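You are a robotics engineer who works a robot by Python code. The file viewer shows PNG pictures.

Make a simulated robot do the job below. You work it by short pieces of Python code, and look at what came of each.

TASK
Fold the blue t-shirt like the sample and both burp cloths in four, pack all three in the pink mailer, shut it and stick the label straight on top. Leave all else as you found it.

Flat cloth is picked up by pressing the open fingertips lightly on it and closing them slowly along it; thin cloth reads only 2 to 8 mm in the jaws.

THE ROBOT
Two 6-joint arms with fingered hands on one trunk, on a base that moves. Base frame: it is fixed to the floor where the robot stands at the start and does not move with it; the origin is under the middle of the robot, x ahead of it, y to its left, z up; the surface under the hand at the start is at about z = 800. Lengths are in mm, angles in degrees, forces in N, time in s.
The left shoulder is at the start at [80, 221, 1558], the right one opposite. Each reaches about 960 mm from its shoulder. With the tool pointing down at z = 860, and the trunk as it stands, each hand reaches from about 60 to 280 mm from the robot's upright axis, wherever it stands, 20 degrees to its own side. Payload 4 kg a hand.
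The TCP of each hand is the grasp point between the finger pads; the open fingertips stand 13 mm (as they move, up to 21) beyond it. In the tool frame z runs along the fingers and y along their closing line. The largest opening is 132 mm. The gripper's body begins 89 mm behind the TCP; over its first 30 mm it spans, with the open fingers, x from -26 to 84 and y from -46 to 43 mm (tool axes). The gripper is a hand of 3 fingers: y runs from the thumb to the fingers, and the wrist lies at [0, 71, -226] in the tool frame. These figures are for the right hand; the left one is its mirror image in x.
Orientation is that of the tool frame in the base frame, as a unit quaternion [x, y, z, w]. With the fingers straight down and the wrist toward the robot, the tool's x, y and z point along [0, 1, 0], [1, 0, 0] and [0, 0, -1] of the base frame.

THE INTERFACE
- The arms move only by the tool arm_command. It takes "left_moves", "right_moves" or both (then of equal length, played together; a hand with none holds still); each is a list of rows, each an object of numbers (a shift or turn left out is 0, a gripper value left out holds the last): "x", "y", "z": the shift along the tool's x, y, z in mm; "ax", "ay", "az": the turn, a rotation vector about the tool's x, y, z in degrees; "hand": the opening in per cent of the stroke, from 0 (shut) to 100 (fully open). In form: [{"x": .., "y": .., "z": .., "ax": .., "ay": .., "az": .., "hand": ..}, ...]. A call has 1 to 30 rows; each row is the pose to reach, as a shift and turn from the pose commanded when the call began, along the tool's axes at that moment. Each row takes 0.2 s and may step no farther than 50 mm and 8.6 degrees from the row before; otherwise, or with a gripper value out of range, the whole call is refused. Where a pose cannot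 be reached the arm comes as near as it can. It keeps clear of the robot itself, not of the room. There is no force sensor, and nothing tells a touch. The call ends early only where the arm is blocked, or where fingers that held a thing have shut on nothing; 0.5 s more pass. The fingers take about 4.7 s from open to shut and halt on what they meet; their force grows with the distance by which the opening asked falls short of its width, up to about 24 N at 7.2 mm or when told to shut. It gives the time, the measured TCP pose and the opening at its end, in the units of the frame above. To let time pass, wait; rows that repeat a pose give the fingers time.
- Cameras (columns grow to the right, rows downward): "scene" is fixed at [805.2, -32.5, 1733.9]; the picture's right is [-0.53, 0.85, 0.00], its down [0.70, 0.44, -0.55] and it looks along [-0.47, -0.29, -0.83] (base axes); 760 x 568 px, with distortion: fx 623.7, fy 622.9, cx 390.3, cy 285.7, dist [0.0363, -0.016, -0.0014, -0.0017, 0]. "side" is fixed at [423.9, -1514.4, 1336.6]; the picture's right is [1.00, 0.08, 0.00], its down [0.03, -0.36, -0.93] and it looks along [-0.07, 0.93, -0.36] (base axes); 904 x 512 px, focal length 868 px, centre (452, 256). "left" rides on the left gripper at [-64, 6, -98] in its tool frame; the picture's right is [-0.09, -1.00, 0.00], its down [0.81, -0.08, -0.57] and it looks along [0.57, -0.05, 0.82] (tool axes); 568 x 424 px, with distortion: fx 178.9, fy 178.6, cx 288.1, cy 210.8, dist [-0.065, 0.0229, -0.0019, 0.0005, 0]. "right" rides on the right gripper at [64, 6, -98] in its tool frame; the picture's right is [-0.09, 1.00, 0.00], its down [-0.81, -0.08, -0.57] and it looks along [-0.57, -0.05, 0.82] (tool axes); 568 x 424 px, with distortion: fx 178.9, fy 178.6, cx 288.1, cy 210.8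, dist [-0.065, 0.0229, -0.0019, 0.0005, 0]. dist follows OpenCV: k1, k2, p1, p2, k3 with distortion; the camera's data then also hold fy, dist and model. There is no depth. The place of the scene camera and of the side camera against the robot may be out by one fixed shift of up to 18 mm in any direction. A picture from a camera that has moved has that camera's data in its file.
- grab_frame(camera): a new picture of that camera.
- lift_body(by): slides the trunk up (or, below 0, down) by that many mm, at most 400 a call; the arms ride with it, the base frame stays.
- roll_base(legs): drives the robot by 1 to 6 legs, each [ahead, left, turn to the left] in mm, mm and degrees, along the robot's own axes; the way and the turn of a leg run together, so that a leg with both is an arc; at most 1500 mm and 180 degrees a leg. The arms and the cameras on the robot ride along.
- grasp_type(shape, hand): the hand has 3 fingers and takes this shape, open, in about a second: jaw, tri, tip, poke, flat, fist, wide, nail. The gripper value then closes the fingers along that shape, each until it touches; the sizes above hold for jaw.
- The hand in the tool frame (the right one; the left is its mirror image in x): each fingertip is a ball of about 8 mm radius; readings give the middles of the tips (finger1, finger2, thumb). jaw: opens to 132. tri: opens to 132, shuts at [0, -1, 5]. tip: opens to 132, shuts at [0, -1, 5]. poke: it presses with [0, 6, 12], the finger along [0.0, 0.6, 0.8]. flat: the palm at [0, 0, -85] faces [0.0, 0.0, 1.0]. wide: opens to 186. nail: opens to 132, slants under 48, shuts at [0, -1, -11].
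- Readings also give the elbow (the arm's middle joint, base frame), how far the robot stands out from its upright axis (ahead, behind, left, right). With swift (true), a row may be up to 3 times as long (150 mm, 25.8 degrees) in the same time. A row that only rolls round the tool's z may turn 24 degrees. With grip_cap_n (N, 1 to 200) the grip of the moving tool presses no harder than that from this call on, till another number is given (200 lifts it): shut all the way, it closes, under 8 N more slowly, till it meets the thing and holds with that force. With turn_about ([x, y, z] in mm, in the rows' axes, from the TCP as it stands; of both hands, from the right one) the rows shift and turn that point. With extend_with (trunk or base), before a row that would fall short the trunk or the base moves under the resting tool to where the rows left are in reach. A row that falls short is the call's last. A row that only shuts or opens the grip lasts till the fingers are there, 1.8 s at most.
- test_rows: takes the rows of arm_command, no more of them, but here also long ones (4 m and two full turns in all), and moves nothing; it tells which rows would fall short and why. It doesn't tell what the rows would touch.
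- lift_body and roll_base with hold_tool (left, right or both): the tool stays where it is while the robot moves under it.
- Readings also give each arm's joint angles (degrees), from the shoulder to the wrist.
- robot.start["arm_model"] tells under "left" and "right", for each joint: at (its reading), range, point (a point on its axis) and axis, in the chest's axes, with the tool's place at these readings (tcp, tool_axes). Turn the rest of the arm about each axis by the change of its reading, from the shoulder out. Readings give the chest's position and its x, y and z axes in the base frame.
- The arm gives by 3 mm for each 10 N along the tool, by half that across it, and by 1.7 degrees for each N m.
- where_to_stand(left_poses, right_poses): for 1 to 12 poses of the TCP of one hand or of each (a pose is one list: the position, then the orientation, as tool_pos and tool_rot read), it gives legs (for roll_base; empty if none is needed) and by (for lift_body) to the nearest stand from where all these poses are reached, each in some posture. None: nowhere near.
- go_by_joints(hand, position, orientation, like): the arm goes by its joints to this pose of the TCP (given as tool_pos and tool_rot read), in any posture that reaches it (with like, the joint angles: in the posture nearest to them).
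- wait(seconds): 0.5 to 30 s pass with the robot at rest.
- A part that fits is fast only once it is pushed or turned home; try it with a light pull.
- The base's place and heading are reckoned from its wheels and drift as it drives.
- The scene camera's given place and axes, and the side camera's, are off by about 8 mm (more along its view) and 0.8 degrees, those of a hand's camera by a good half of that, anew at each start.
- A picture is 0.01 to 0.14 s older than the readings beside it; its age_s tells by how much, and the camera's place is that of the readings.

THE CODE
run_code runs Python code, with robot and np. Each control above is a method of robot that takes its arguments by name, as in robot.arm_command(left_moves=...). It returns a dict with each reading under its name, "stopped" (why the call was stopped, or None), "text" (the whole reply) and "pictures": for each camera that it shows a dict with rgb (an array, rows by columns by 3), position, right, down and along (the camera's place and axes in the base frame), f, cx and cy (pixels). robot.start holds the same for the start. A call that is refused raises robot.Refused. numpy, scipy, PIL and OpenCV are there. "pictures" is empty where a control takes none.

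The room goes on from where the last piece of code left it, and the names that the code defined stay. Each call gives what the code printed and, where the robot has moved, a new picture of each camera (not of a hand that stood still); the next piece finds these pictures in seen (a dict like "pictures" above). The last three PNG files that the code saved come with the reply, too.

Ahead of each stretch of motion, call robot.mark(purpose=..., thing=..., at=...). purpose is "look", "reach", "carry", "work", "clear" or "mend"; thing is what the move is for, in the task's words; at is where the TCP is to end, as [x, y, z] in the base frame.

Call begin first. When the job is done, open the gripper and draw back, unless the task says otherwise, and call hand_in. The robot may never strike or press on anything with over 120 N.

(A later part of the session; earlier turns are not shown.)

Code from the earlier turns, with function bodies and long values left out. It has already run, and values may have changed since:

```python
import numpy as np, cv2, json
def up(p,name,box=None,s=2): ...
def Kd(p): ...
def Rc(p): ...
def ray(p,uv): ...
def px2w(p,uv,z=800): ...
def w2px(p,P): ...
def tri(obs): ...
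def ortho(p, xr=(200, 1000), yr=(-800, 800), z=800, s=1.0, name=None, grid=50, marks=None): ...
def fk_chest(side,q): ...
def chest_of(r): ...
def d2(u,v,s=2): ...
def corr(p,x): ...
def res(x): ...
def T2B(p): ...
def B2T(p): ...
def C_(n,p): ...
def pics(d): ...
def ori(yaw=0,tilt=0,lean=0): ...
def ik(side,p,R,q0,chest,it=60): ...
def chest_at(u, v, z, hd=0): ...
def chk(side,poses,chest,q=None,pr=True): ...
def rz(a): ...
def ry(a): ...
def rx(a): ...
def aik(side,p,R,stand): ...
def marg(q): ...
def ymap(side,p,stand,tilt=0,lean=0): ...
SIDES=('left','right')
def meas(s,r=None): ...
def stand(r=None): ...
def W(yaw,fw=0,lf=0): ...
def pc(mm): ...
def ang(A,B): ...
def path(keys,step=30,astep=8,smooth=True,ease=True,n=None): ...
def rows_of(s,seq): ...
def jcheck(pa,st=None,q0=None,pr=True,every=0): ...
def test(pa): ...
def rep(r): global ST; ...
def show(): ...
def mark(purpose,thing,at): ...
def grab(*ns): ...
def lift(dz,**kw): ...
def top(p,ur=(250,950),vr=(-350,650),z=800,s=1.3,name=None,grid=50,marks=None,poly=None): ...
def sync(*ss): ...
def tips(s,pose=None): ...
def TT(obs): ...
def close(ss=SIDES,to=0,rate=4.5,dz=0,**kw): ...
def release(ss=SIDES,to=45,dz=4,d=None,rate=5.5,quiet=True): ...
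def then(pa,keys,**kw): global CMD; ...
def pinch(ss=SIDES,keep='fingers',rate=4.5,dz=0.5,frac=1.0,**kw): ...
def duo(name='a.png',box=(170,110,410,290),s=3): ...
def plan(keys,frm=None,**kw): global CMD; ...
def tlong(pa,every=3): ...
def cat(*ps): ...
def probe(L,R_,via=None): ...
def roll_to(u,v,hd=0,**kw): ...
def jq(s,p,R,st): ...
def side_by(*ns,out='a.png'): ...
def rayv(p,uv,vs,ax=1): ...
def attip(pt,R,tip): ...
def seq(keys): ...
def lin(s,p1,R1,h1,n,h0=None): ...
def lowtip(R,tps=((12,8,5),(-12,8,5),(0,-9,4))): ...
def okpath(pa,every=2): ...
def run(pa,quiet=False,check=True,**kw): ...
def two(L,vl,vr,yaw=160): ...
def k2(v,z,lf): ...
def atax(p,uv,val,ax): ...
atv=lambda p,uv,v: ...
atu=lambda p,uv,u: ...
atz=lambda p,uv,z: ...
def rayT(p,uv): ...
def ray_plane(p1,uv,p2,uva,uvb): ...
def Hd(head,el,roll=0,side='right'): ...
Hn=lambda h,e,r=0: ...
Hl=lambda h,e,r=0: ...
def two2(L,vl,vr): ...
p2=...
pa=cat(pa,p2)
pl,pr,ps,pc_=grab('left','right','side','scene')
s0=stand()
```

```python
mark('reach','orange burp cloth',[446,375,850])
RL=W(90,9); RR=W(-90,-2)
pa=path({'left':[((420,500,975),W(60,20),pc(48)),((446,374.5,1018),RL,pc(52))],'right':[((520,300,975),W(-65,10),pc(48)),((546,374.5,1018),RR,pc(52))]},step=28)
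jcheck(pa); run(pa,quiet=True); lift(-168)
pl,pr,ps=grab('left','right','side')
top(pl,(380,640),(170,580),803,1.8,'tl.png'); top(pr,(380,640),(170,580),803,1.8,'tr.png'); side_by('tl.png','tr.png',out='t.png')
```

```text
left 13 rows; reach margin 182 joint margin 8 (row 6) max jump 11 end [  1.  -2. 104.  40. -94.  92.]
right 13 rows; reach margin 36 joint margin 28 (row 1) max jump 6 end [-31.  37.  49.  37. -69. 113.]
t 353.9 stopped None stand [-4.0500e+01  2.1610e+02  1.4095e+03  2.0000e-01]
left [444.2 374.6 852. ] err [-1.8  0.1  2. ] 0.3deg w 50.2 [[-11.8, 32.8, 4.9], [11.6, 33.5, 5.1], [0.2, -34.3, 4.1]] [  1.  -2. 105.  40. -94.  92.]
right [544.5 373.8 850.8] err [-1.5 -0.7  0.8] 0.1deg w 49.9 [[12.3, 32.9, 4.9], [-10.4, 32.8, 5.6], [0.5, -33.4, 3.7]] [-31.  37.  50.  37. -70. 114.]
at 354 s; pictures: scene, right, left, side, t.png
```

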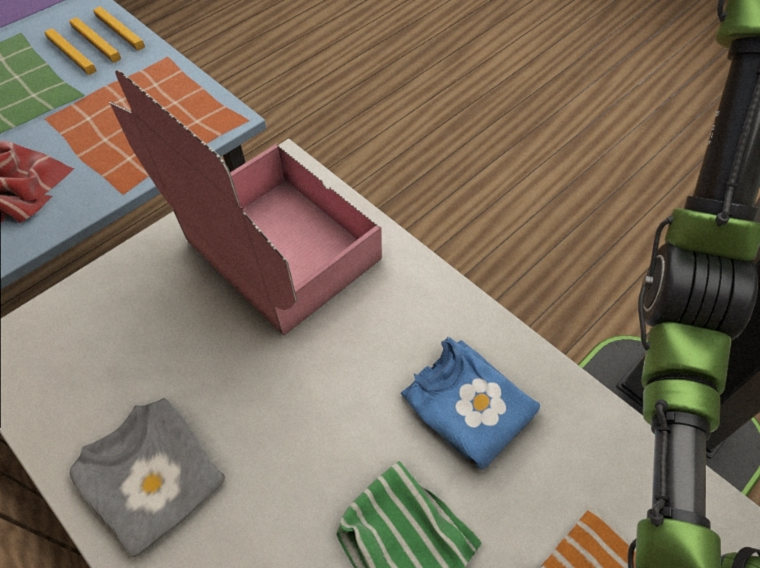

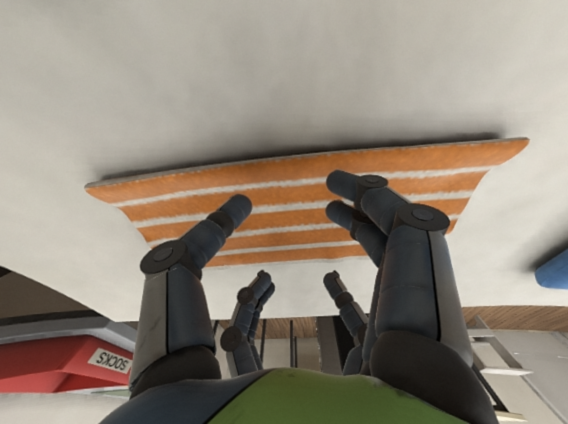

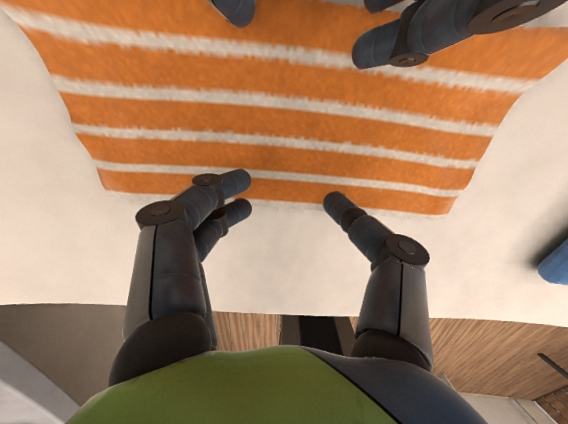

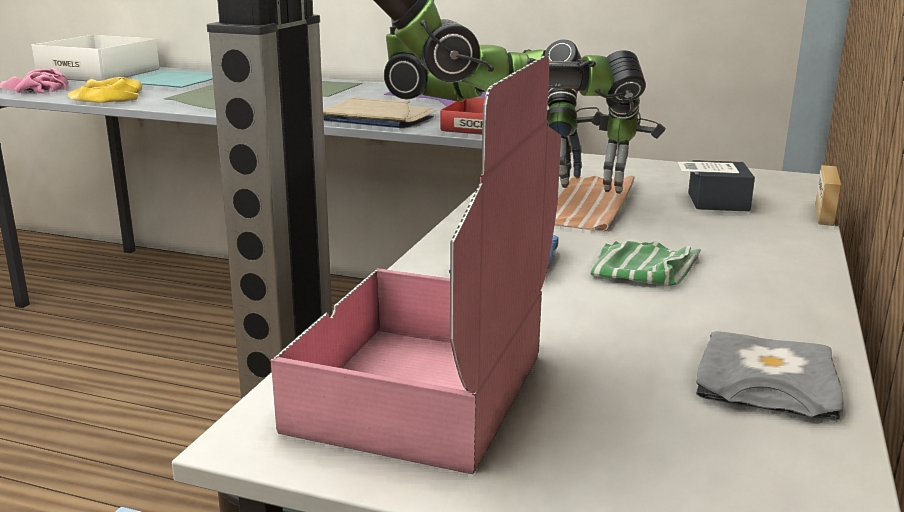

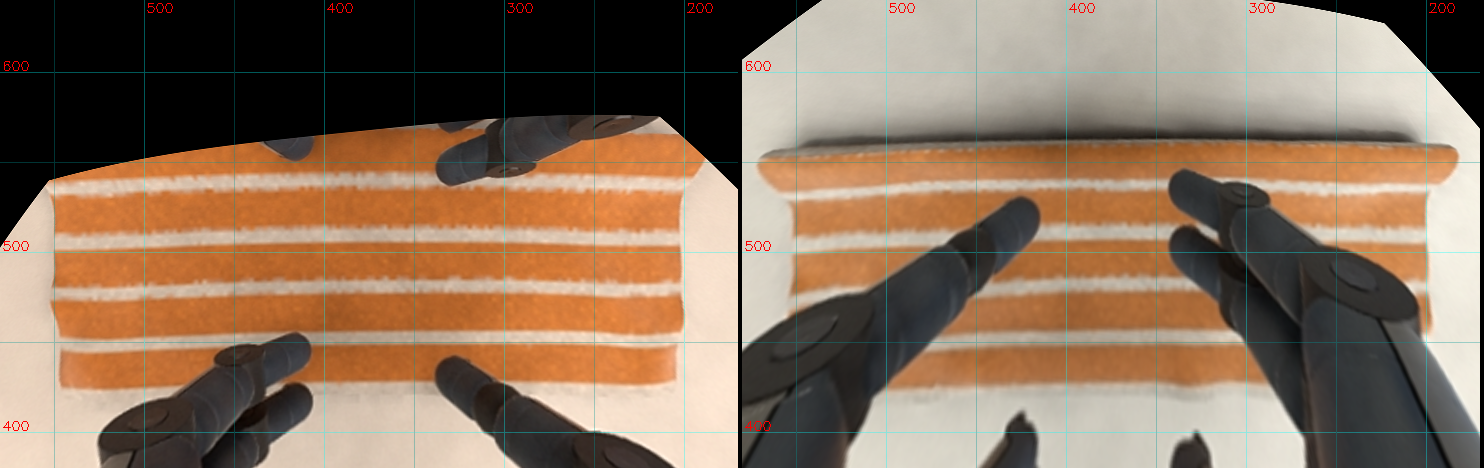

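```python
mark('reach','orange burp cloth',[448,375,812])
pa=path({'left':[((449,375.5,828),W(90,6),None),((449,375.5,810.8),None,None)],'right':[((547.5,376,828),RR,None),((547.5,376,811.3),None,None)]},step=16)
run(pa)
mark('work','orange burp cloth',[449,415,990])
pinch(SIDES,keep=None)
pl,pr=grab('left','right'); duo('a.png',box=(0,0,568,330),s=1.5)
pa=path({'left':[((449,375.5,835),None,None),((449,385,930),W(90,11),None),((449,420,992),W(90,16),None)],'right':[((547.5,376,835),None,None),((547.5,385.5,930),None,None),((547.5,420.5,992),None,None)]},step=20)
run(pa)
pl,pr,ps=grab('left','right','side'); duo('b.png',box=(150,60,430,330),s=3); up(ps,'s.png',(520,60,720,230),4)
```

```text
t 355.2 stopped None stand [-4.0500e+01  2.1600e+02  1.4101e+03  2.0000e-01]
left [447.6 375.1 816.3] err [-1.4 -0.4  5.5] 0.1deg w 50.8 [[-11.8, 32.8, 4.9], [12.0, 32.9, 4.1], [0.1, -35.0, 4.6]] [  1.   1.  97.  40. -92.  90.]
right [545.7 375.4 815.4] err [-1.8 -0.6  4.1] 0.2deg w 50.8 [[12.3, 32.9, 4.9], [-12.5, 32.7, 4.6], [0.5, -33.4, 3.7]] [-31.  41.  37.  40. -62. 108.]
t 358.2 stopped None stand [-4.0500e+01  2.1610e+02  1.4098e+03  2.0000e-01]
left [448.4 374.8 814.3] err [-0.6 -0.7  3. ] 0.4deg w 13.0 [[-12.5, 11.2, 3.8], [11.7, 10.2, 1.5], [-0.2, -6.6, 0.5]] [  1.   1.  96.  40. -92.  90.]
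right [545.8 374.6 813.2] err [-1.7 -1.4  1.4] 0.2deg w 12.1 [[11.7, 9.8, 2.7], [-12.0, 8.6, 3.3], [-0.1, -6.5, 0.1]] [-31.  40.  37.  40. -62. 108.]
t 361.1 stopped None stand [-4.0500e+01  2.1610e+02  1.4097e+03  2.0000e-01]
left [448.1 420.8 992.3] err [-0.9  0.8  0.3] 0.5deg w 12.1 [[-12.3, 10.3, 3.5], [11.6, 9.8, 3.1], [-0.2, -6.6, 0.5]] [   9.    2.  124.   46. -110.   98.]
right [545.1 420.  991.9] err [-2.4 -0.5 -0.1] 0.2deg w 9.6 [[12.3, 8.1, 3.2], [-12.1, 8.9, 3.9], [0.4, -6.4, 0.5]] [-34.  43.  64.  33. -83. 128.]
at 363 s; pictures: scene, right, left, side, a.png, b.png, s.png
```

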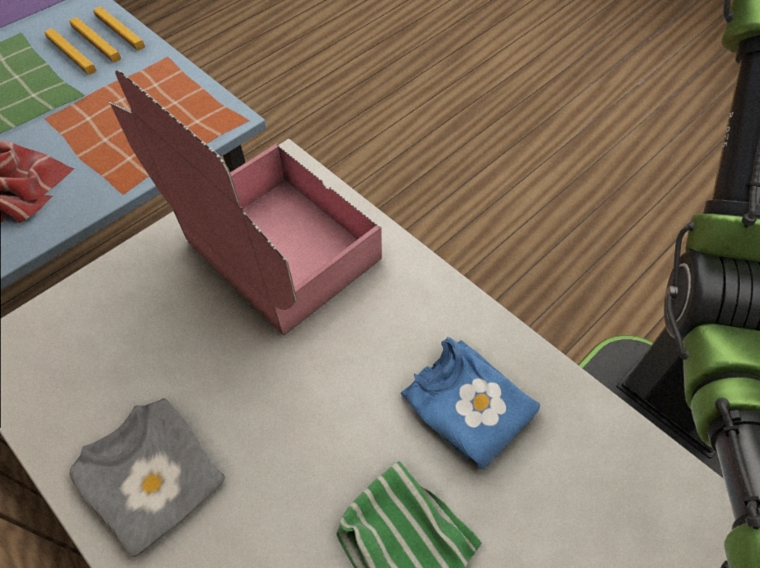

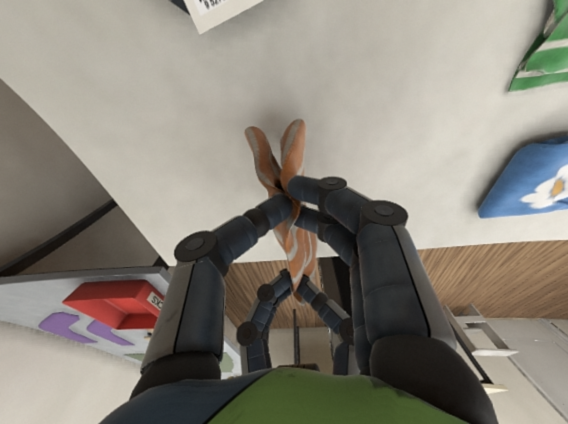

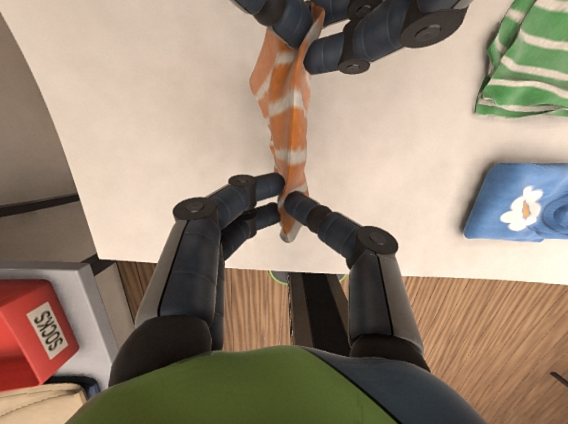

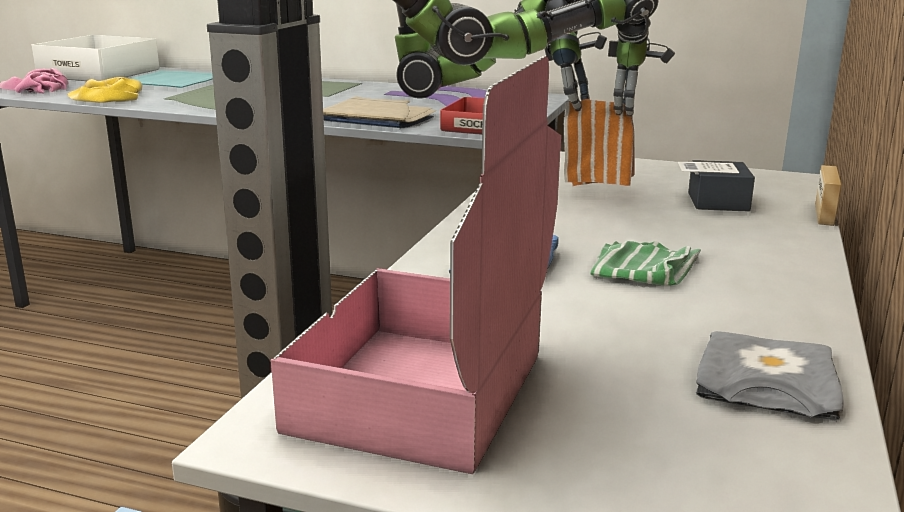

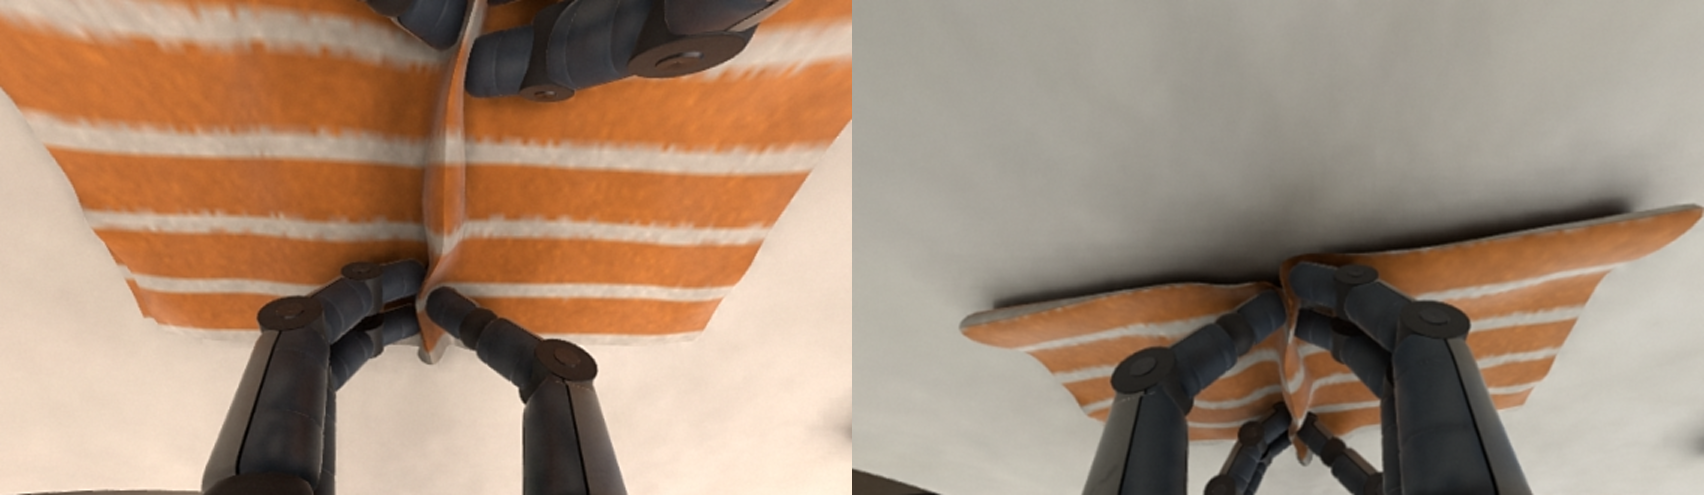

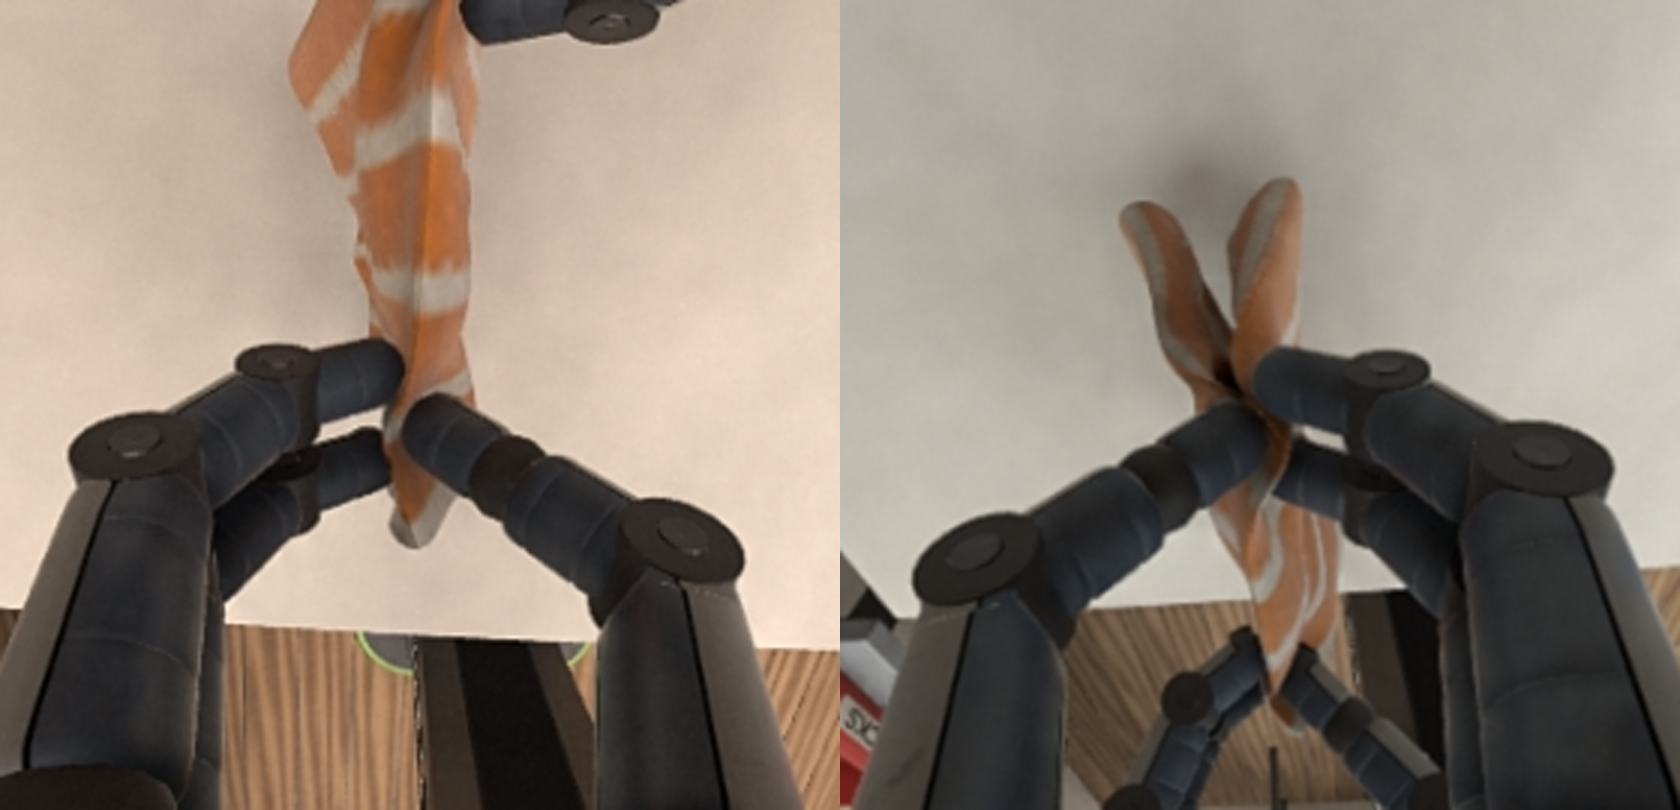

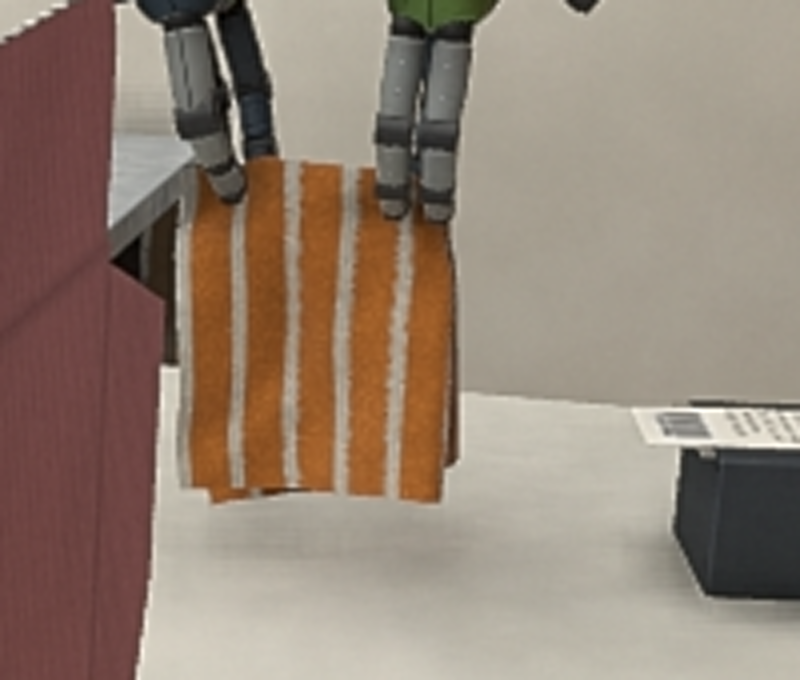

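```python
print(atv(ps,(630,185),405),atv(ps,(573,185.5),410))
def k3(v,z,lf,fl=10): return (((449,v,z),W(90,fl,lf),None),((547.5,v+.5,z),W(-90,0,lf),None))
mark('work','orange burp cloth',[449,200,828])
K=[k3(402,968,6,14),k3(350,955,12,12),k3(315,935,16)]
pa=path({'left':[k[0] for k in K],'right':[k[1] for k in K]},step=16); run(pa)
pl,pr,ps=grab('left','right','side'); duo('b.png',box=(130,40,410,300),s=3); up(ps,'s.png',(520,80,720,240),4)
```

```text
[569.9 405.  834.2] [449.6 410.  819.9]
t 364.9 stopped None stand [-4.0500e+01  2.1610e+02  1.4097e+03  2.0000e-01]
left [447.4 315.  935.8] err [-1.6 -0.   0.8] 0.5deg w 12.1 [[-12.3, 10.3, 3.5], [11.6, 9.8, 3.1], [-0.2, -6.6, 0.5]] [ -18.    4.  114.   21. -102.  111.]
right [545.2 314.8 934.9] err [-2.3 -0.7 -0.1] 0.5deg w 9.6 [[12.3, 8.1, 3.2], [-11.9, 6.9, 3.0], [0.4, -6.4, 0.5]] [-20.  26.  78.  52. -82. 113.]
at 365 s; pictures: scene, right, left, side, b.png, s.png
```

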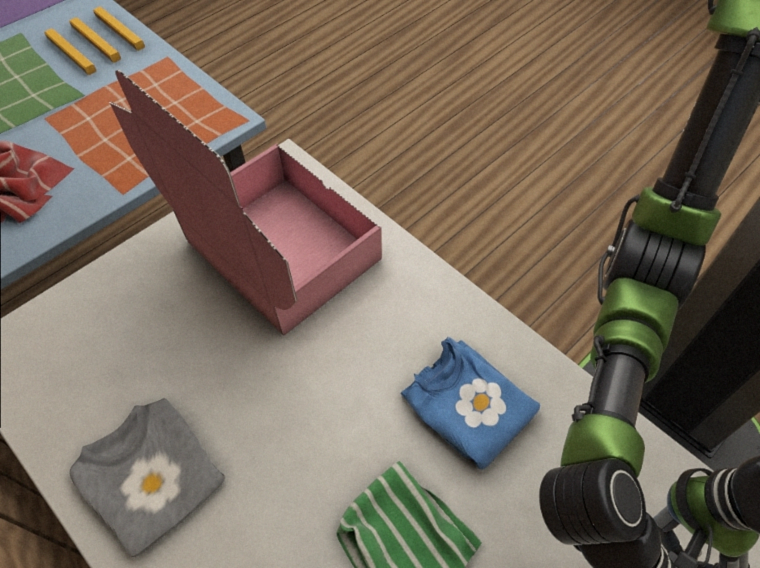

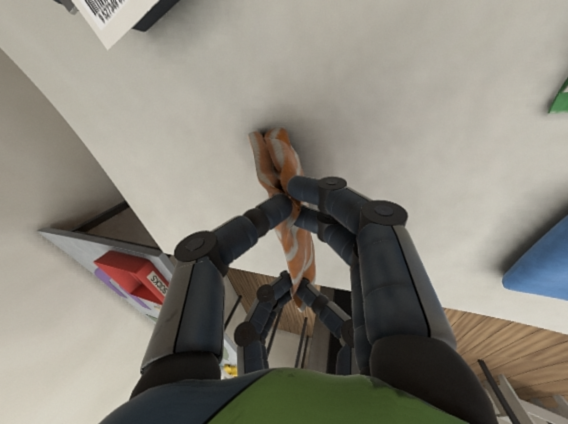

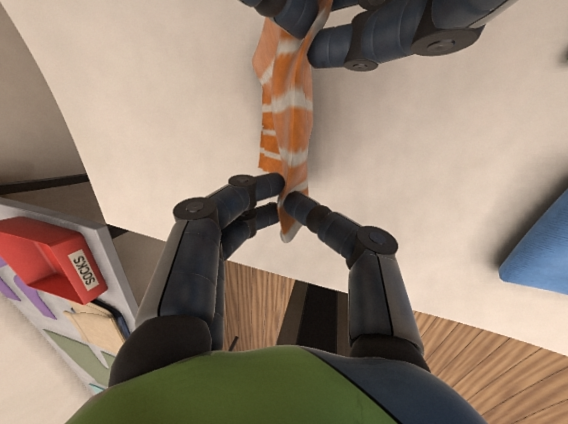

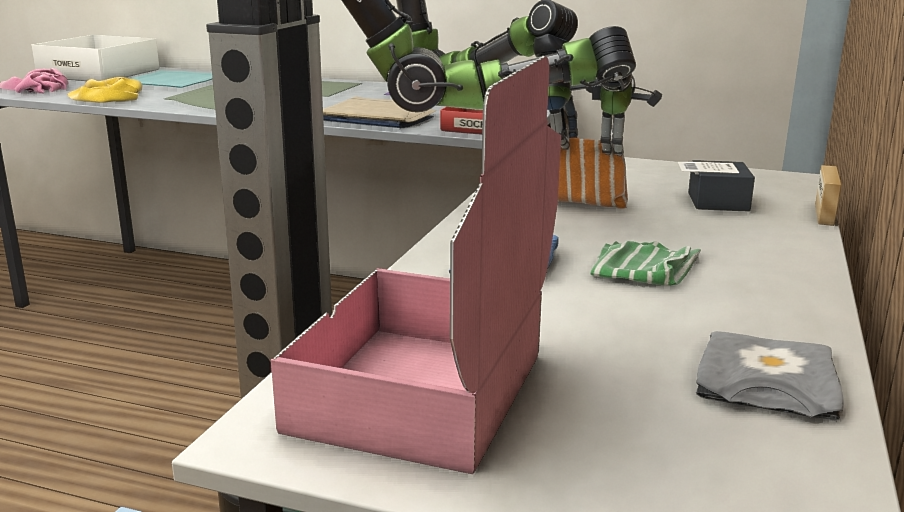

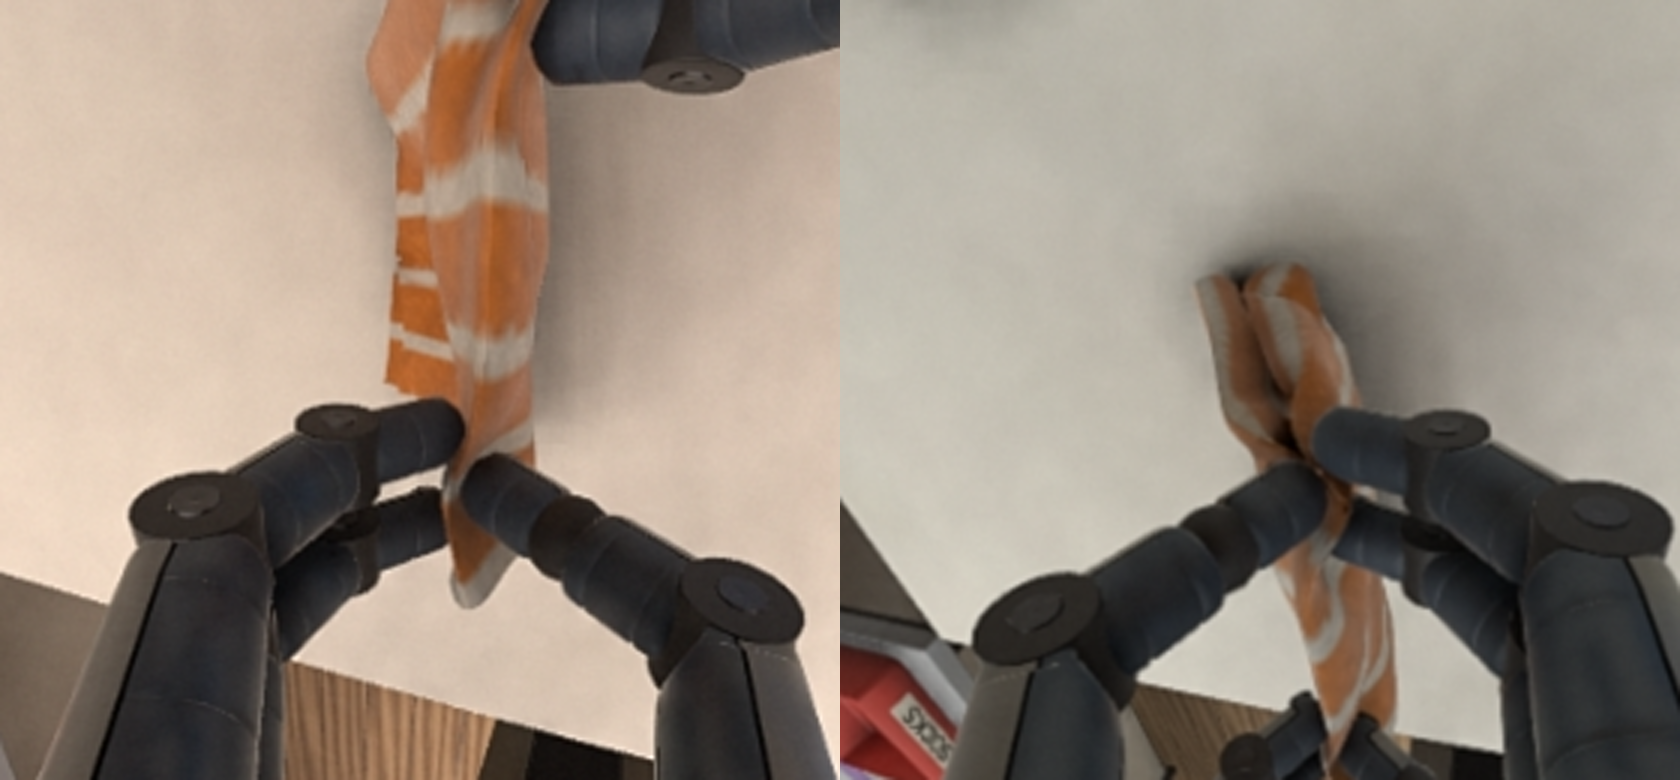

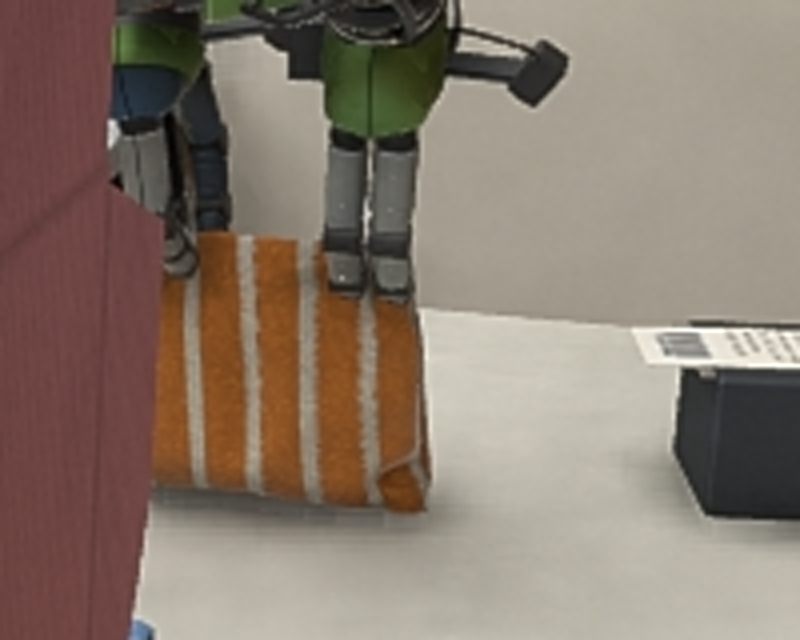

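```python
K=[k3(262,880,25),k3(220,840,32),k3(200,827,34)]
pa=path({'left':[k[0] for k in K],'right':[k[1] for k in K]},step=17); run(pa,quiet=True)
mark('clear','orange burp cloth',[449,200,930])
pa=release(SIDES,to=38,d=(0,-6,9))
p2=plan({'left':[((449,186,868),W(90,10,24),None),((440,290,935),W(100,12,4),None)],
         'right':[((547,182,868),W(-90,0,24),None),((540,160,935),W(-98,4,6),None)]},frm=pa,step=28)
pa=cat(pa,p2); jcheck(pa); run(pa)
pl,pr,ps,pc_=grab('left','right','side','scene')
top(pl,(370,620),(140,420),808,2.4,'tl.png'); top(pr,(370,620),(140,420),808,2.4,'tr.png'); side_by('tl.png','tr.png',out='t.png'); up(ps,'s.png',(540,170,700,260),6)
```

```text
left 15 rows; reach margin 124 joint margin 27 (row 14) max jump 7 end [-15.  -1. 118.  29. -89. 118.]
right 15 rows; reach margin 54 joint margin 25 (row 14) max jump 9 end [ -8.  17.  94.  43. -91. 114.]
t 372.1 stopped None stand [-4.0500e+01  2.1610e+02  1.4097e+03  2.0000e-01]
left [437.9 289.4 936.1] err [-2.1 -0.6  1.1] 0.5deg w 36.9 [[-11.6, 27.3, 4.8], [11.7, 27.0, 5.4], [-0.3, -28.0, 4.0]] [-15.  -1. 119.  30. -89. 118.]
right [538.6 159.4 935.1] err [-1.4 -0.6  0.1] 0.2deg w 38.1 [[12.3, 27.8, 5.6], [-12.3, 27.4, 5.5], [0.1, -27.9, 4.4]] [ -8.  17.  95.  43. -91. 114.]
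at 372 s; pictures: scene, right, left, side, t.png, s.png
```

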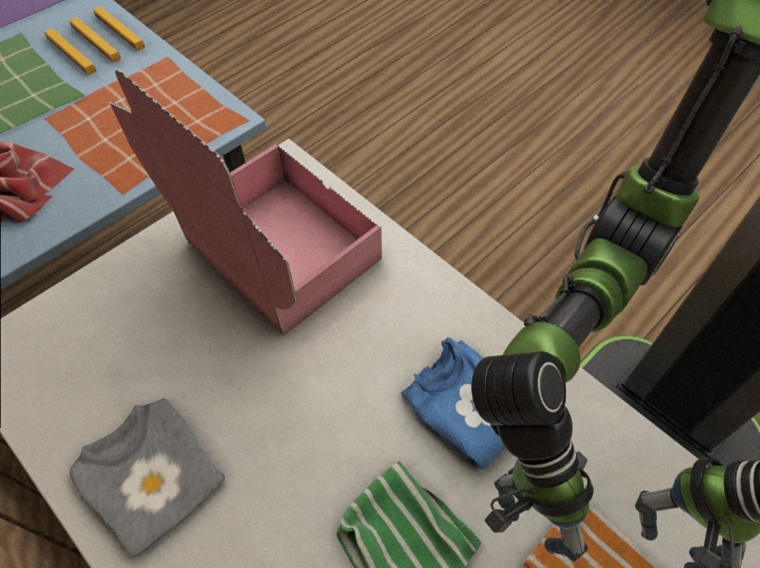

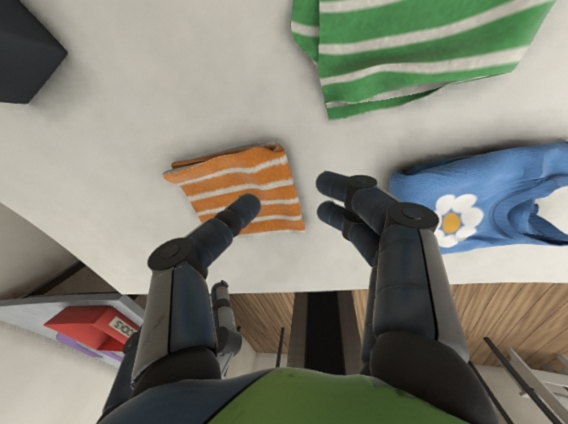

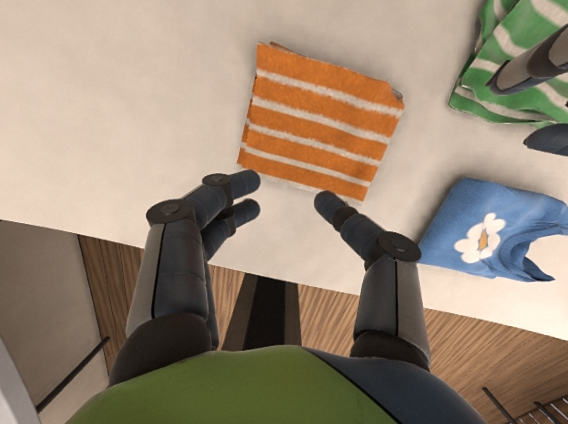

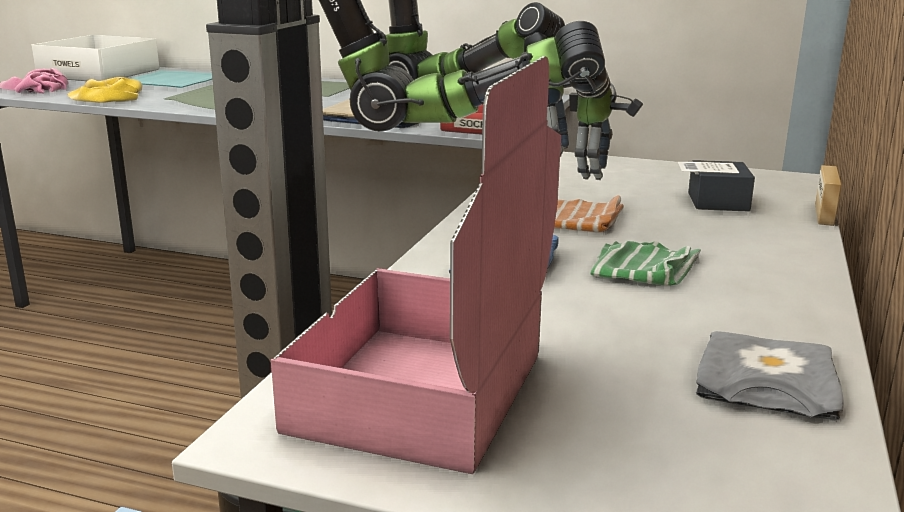

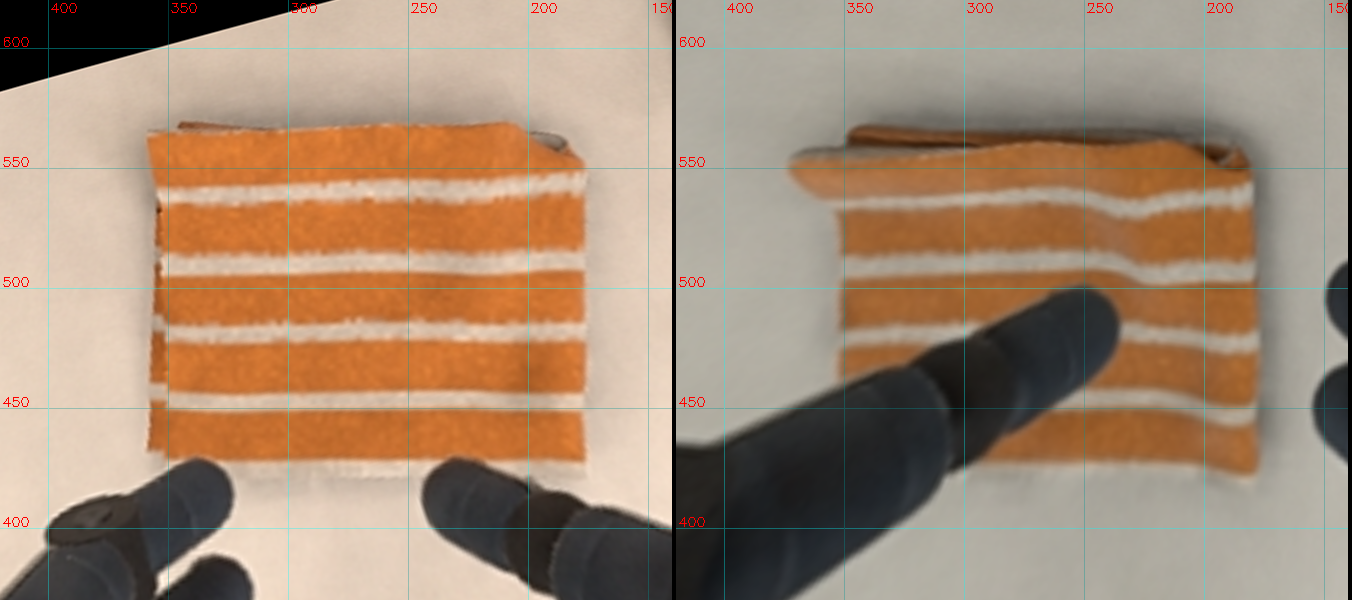

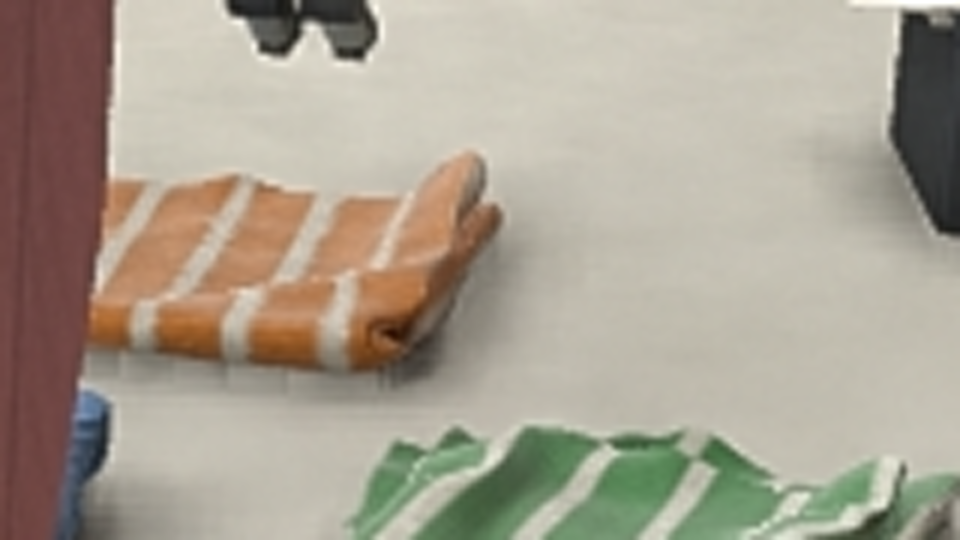

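```python
up(pc_,'c.png',(100,55,400,340),4); up(ps,'s.png',(260,40,580,480),2.5)
top(pc_,(280,600),(-680,-290),891,2.5,'t.png')
```

```text
at 372 s; pictures: c.png, s.png, t.png
```

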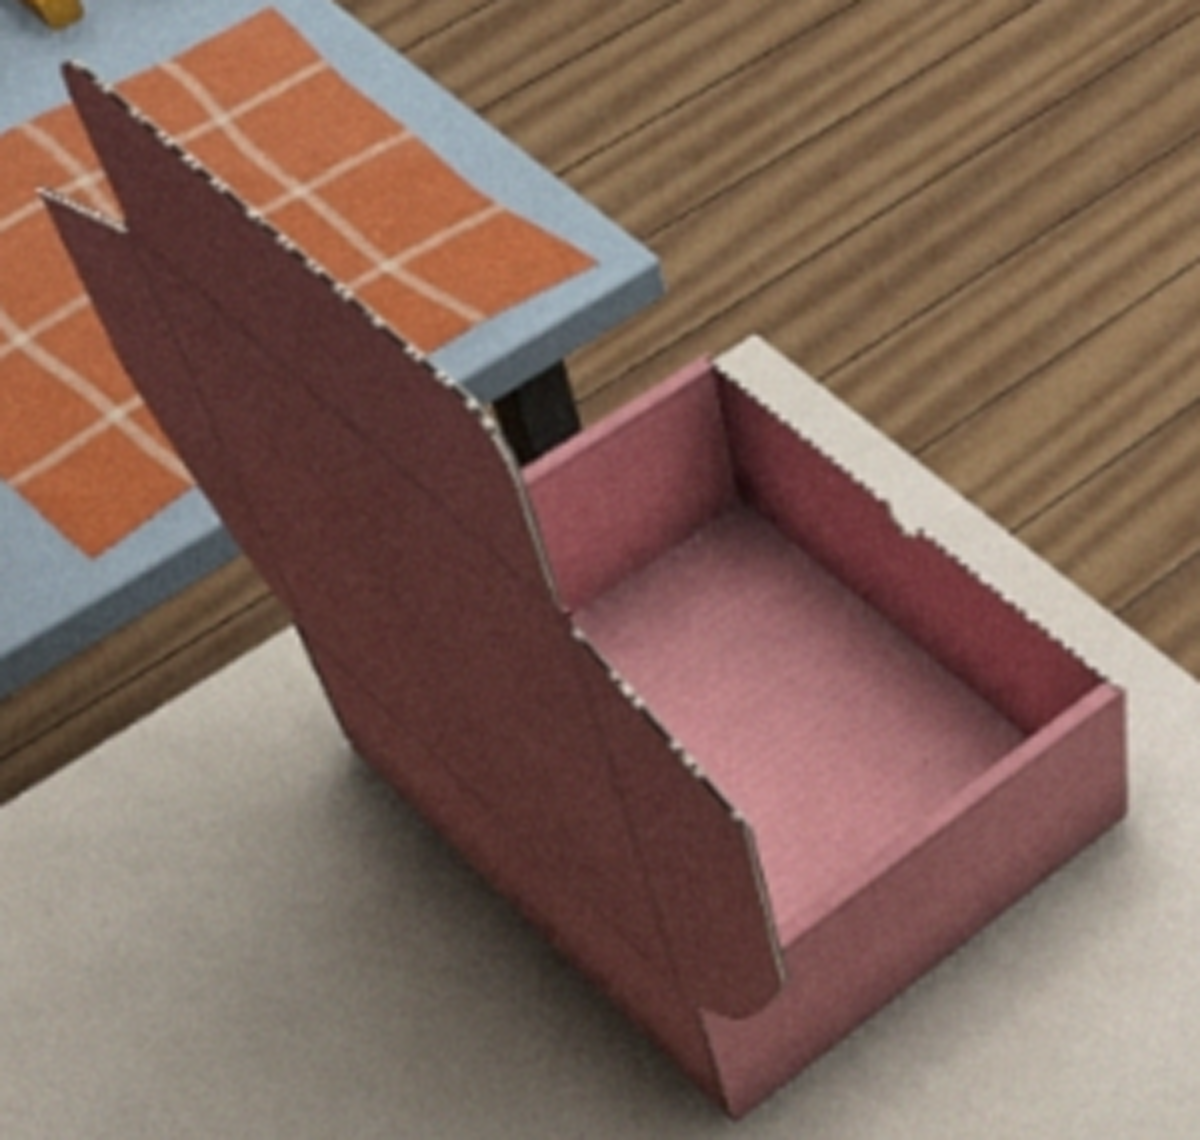

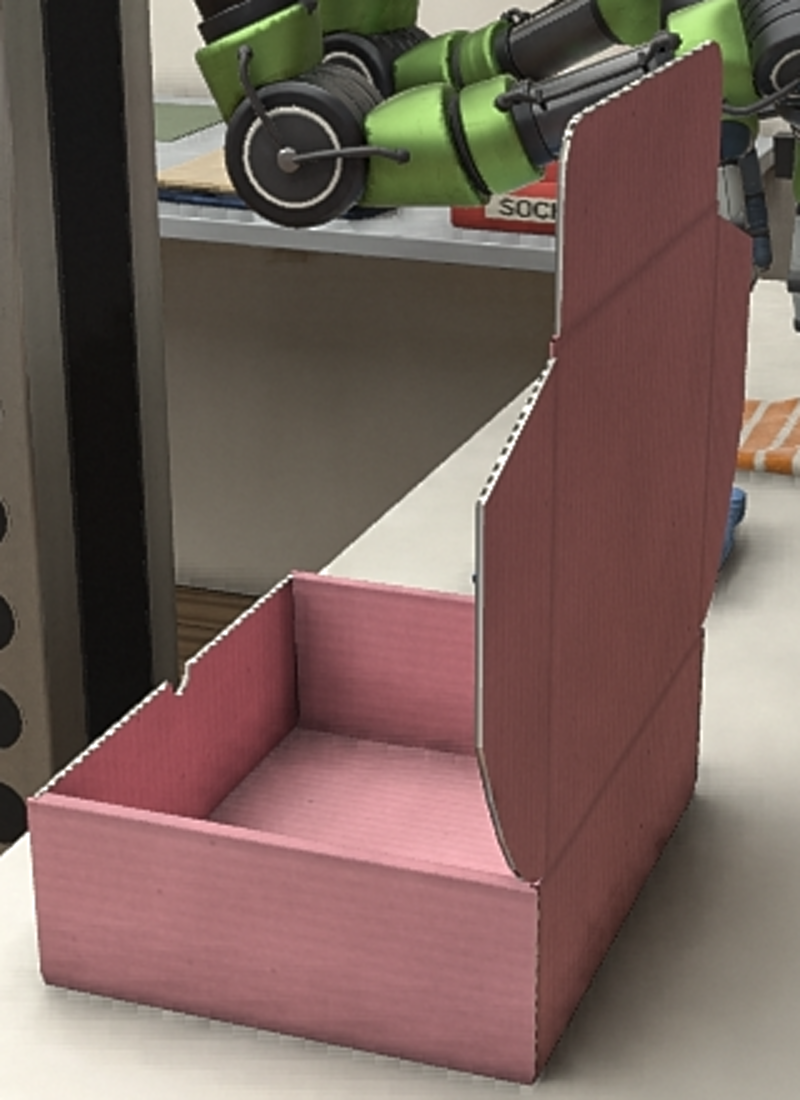

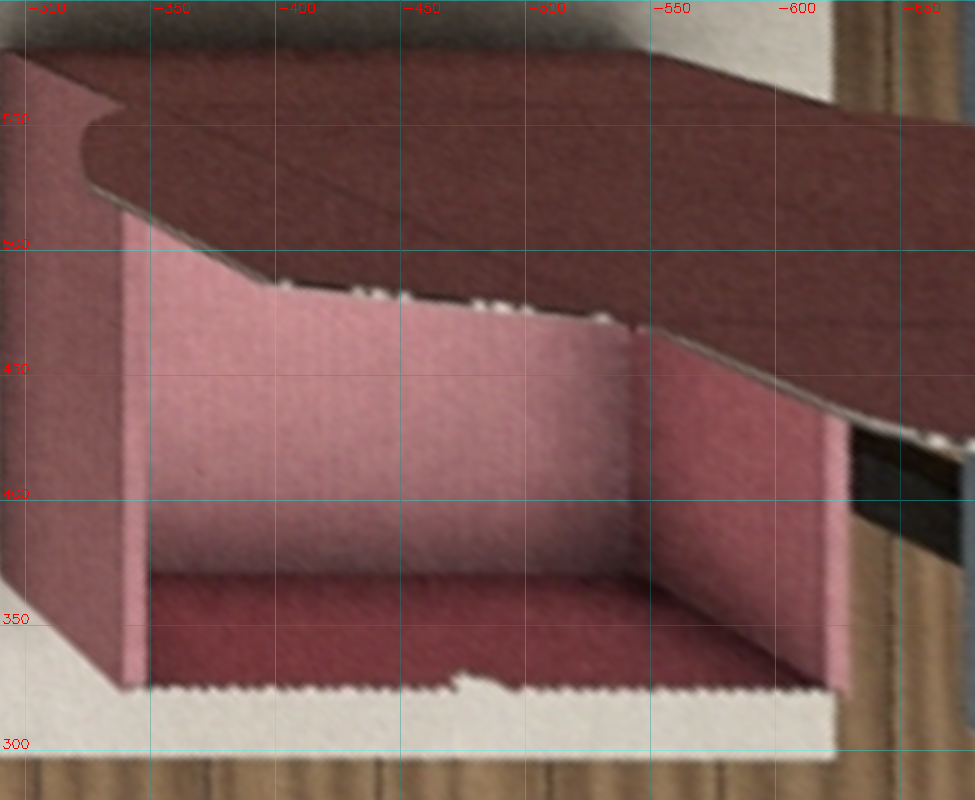

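```python
for su,sv,ch in ((-30,-80,1500),(-30,-80,1560),(10,-90,1500),(-30,-200,1540)):
    st=(su,sv,ch,0); print(st)
    for f in (12,22):
        R=W(-90,f)
        print(' ',f,[ (lambda r:(int(marg(r[0])) if not isinstance(r[0],str) else 'far',r[1]))(jq('right',np.array(p,float),R,st)) for p in ((430,40,815),(430,0,1085),(440,-570,1085),(440,-590,990),(440,-415,828),(645,-25,815),(495,195,815),(440,-555,860))])
top(pc_,(320,540),(-170,100),825,3,'t.png')
```

```text
(-30, -80, 1500, 0)
  12 [(62, 90), (24, 273), (-17, 201), (-7, 146), (22, 126), ('far', -25), ('far', -23), (11, 90)]
  22 [(62, 100), (27, 295), (-12, 221), (-3, 162), (27, 137), ('far', -5), ('far', -11), (14, 102)]
(-30, -80, 1560, 0)
  12 [(51, 45), (33, 244), (-10, 176), (1, 114), (30, 79), ('far', -64), ('far', -62), (21, 49)]
  22 [(54, 53), (34, 263), (-6, 193), (4, 128), (35, 89), ('far', -46), ('far', -51), (23, 59)]
(10, -90, 1500, 0)
  12 [(56, 106), (25, 296), (-20, 233), (-10, 176), (20, 151), ('far', 1), ('far', -8), (8, 116)]
  22 [(54, 114), (23, 316), (-15, 251), (-6, 189), (25, 160), (37, 19), (19, 2), (11, 126)]
(-30, -200, 1540, 0)
  12 [(20, 3), (38, 185), (-7, 252), (2, 189), (38, 119), ('far', -91), ('far', -121), (21, 113)]
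  22 [(30, 11), (40, 202), (-1, 272), (8, 205), (45, 130), ('far', -73), ('far', -111), (26, 124)]
at 372 s; pictures: t.png
```

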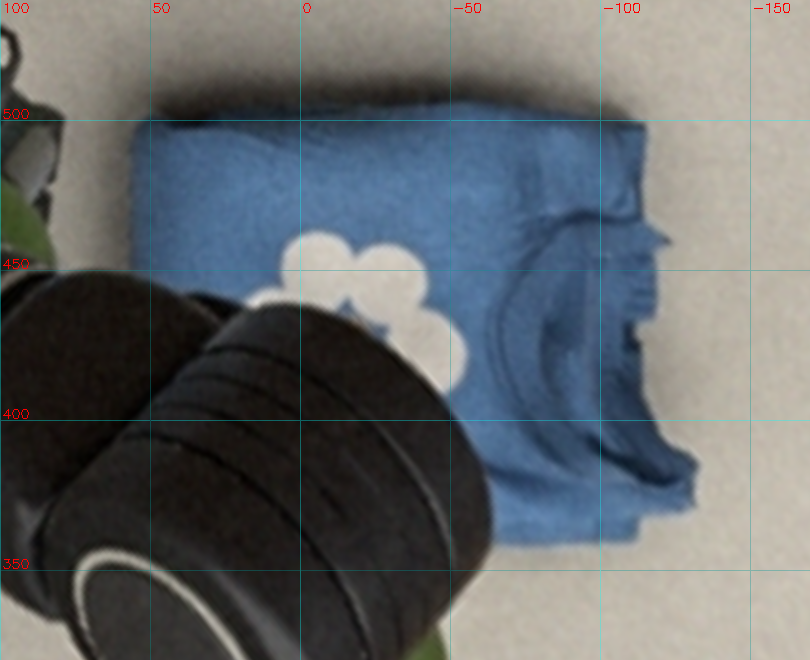

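```python
def mg(s,p,R,st):
    r=jq(s,np.array(p,float),R,st); return (int(marg(r[0])) if not isinstance(r[0],str) else 'far',r[1])
PP=((430,40,815),(430,-20,1020),(440,-260,1085),(440,-560,1085),(440,-585,980),(440,-415,828),(645,-25,815),(600,-30,1020),(495,195,815),(480,200,990),(440,-555,860))
print(PP)
for su,sv,ch in ((-10,-330,1460),(-10,-300,1500),(10,-280,1460),(10,-330,1420)):
    st=(su,sv,ch,0); print(st)
    for f in (12,22):
        R=W(90,f)
        print(' ',f,[mg('left',p,R,st) for p in PP])
```

```text
((430, 40, 815), (430, -20, 1020), (440, -260, 1085), (440, -560, 1085), (440, -585, 980), (440, -415, 828), (645, -25, 815), (600, -30, 1020), (495, 195, 815), (480, 200, 990), (440, -555, 860))
(-10, -330, 1460, 0)
  12 [(14, 150), (-6, 308), (8, 355), (29, 200), (35, 143), (57, 149), (35, 27), (5, 171), (16, 41), (-10, 140), (44, 98)]
  22 [(18, 161), (0, 329), (11, 383), (34, 219), (36, 157), (57, 160), (39, 48), (11, 198), (18, 54), (-5, 158), (42, 110)]
(-10, -300, 1500, 0)
  12 [(21, 131), (1, 295), (16, 329), (32, 165), (36, 103), (60, 107), (27, 8), (11, 161), (22, 31), (-5, 140), (46, 55)]
  22 [(26, 140), (8, 314), (16, 353), (34, 182), (35, 116), (60, 117), (42, 27), (18, 187), (24, 43), (-1, 157), (42, 65)]
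(10, -280, 1460, 0)
  12 [(16, 179), (-3, 340), (11, 358), (28, 174), (31, 117), (51, 137), (35, 52), (7, 200), (13, 78), (-11, 184), (39, 77)]
  22 [(22, 189), (5, 361), (11, 383), (31, 190), (31, 130), (51, 147), (40, 72), (13, 228), (16, 91), (-6, 202), (35, 86)]
(10, -330, 1420, 0)
  12 [(7, 191), (-12, 343), (1, 389), (23, 223), (31, 171), (50, 188), (27, 66), (0, 203), (7, 76), (-16, 169), (39, 132)]
  22 [(12, 202), (-6, 365), (4, 418), (28, 242), (33, 185), (47, 200), (32, 88), (6, 232), (10, 89), (-11, 186), (38, 144)]
at 372 s; pictures: none, as the robot has not moved
```

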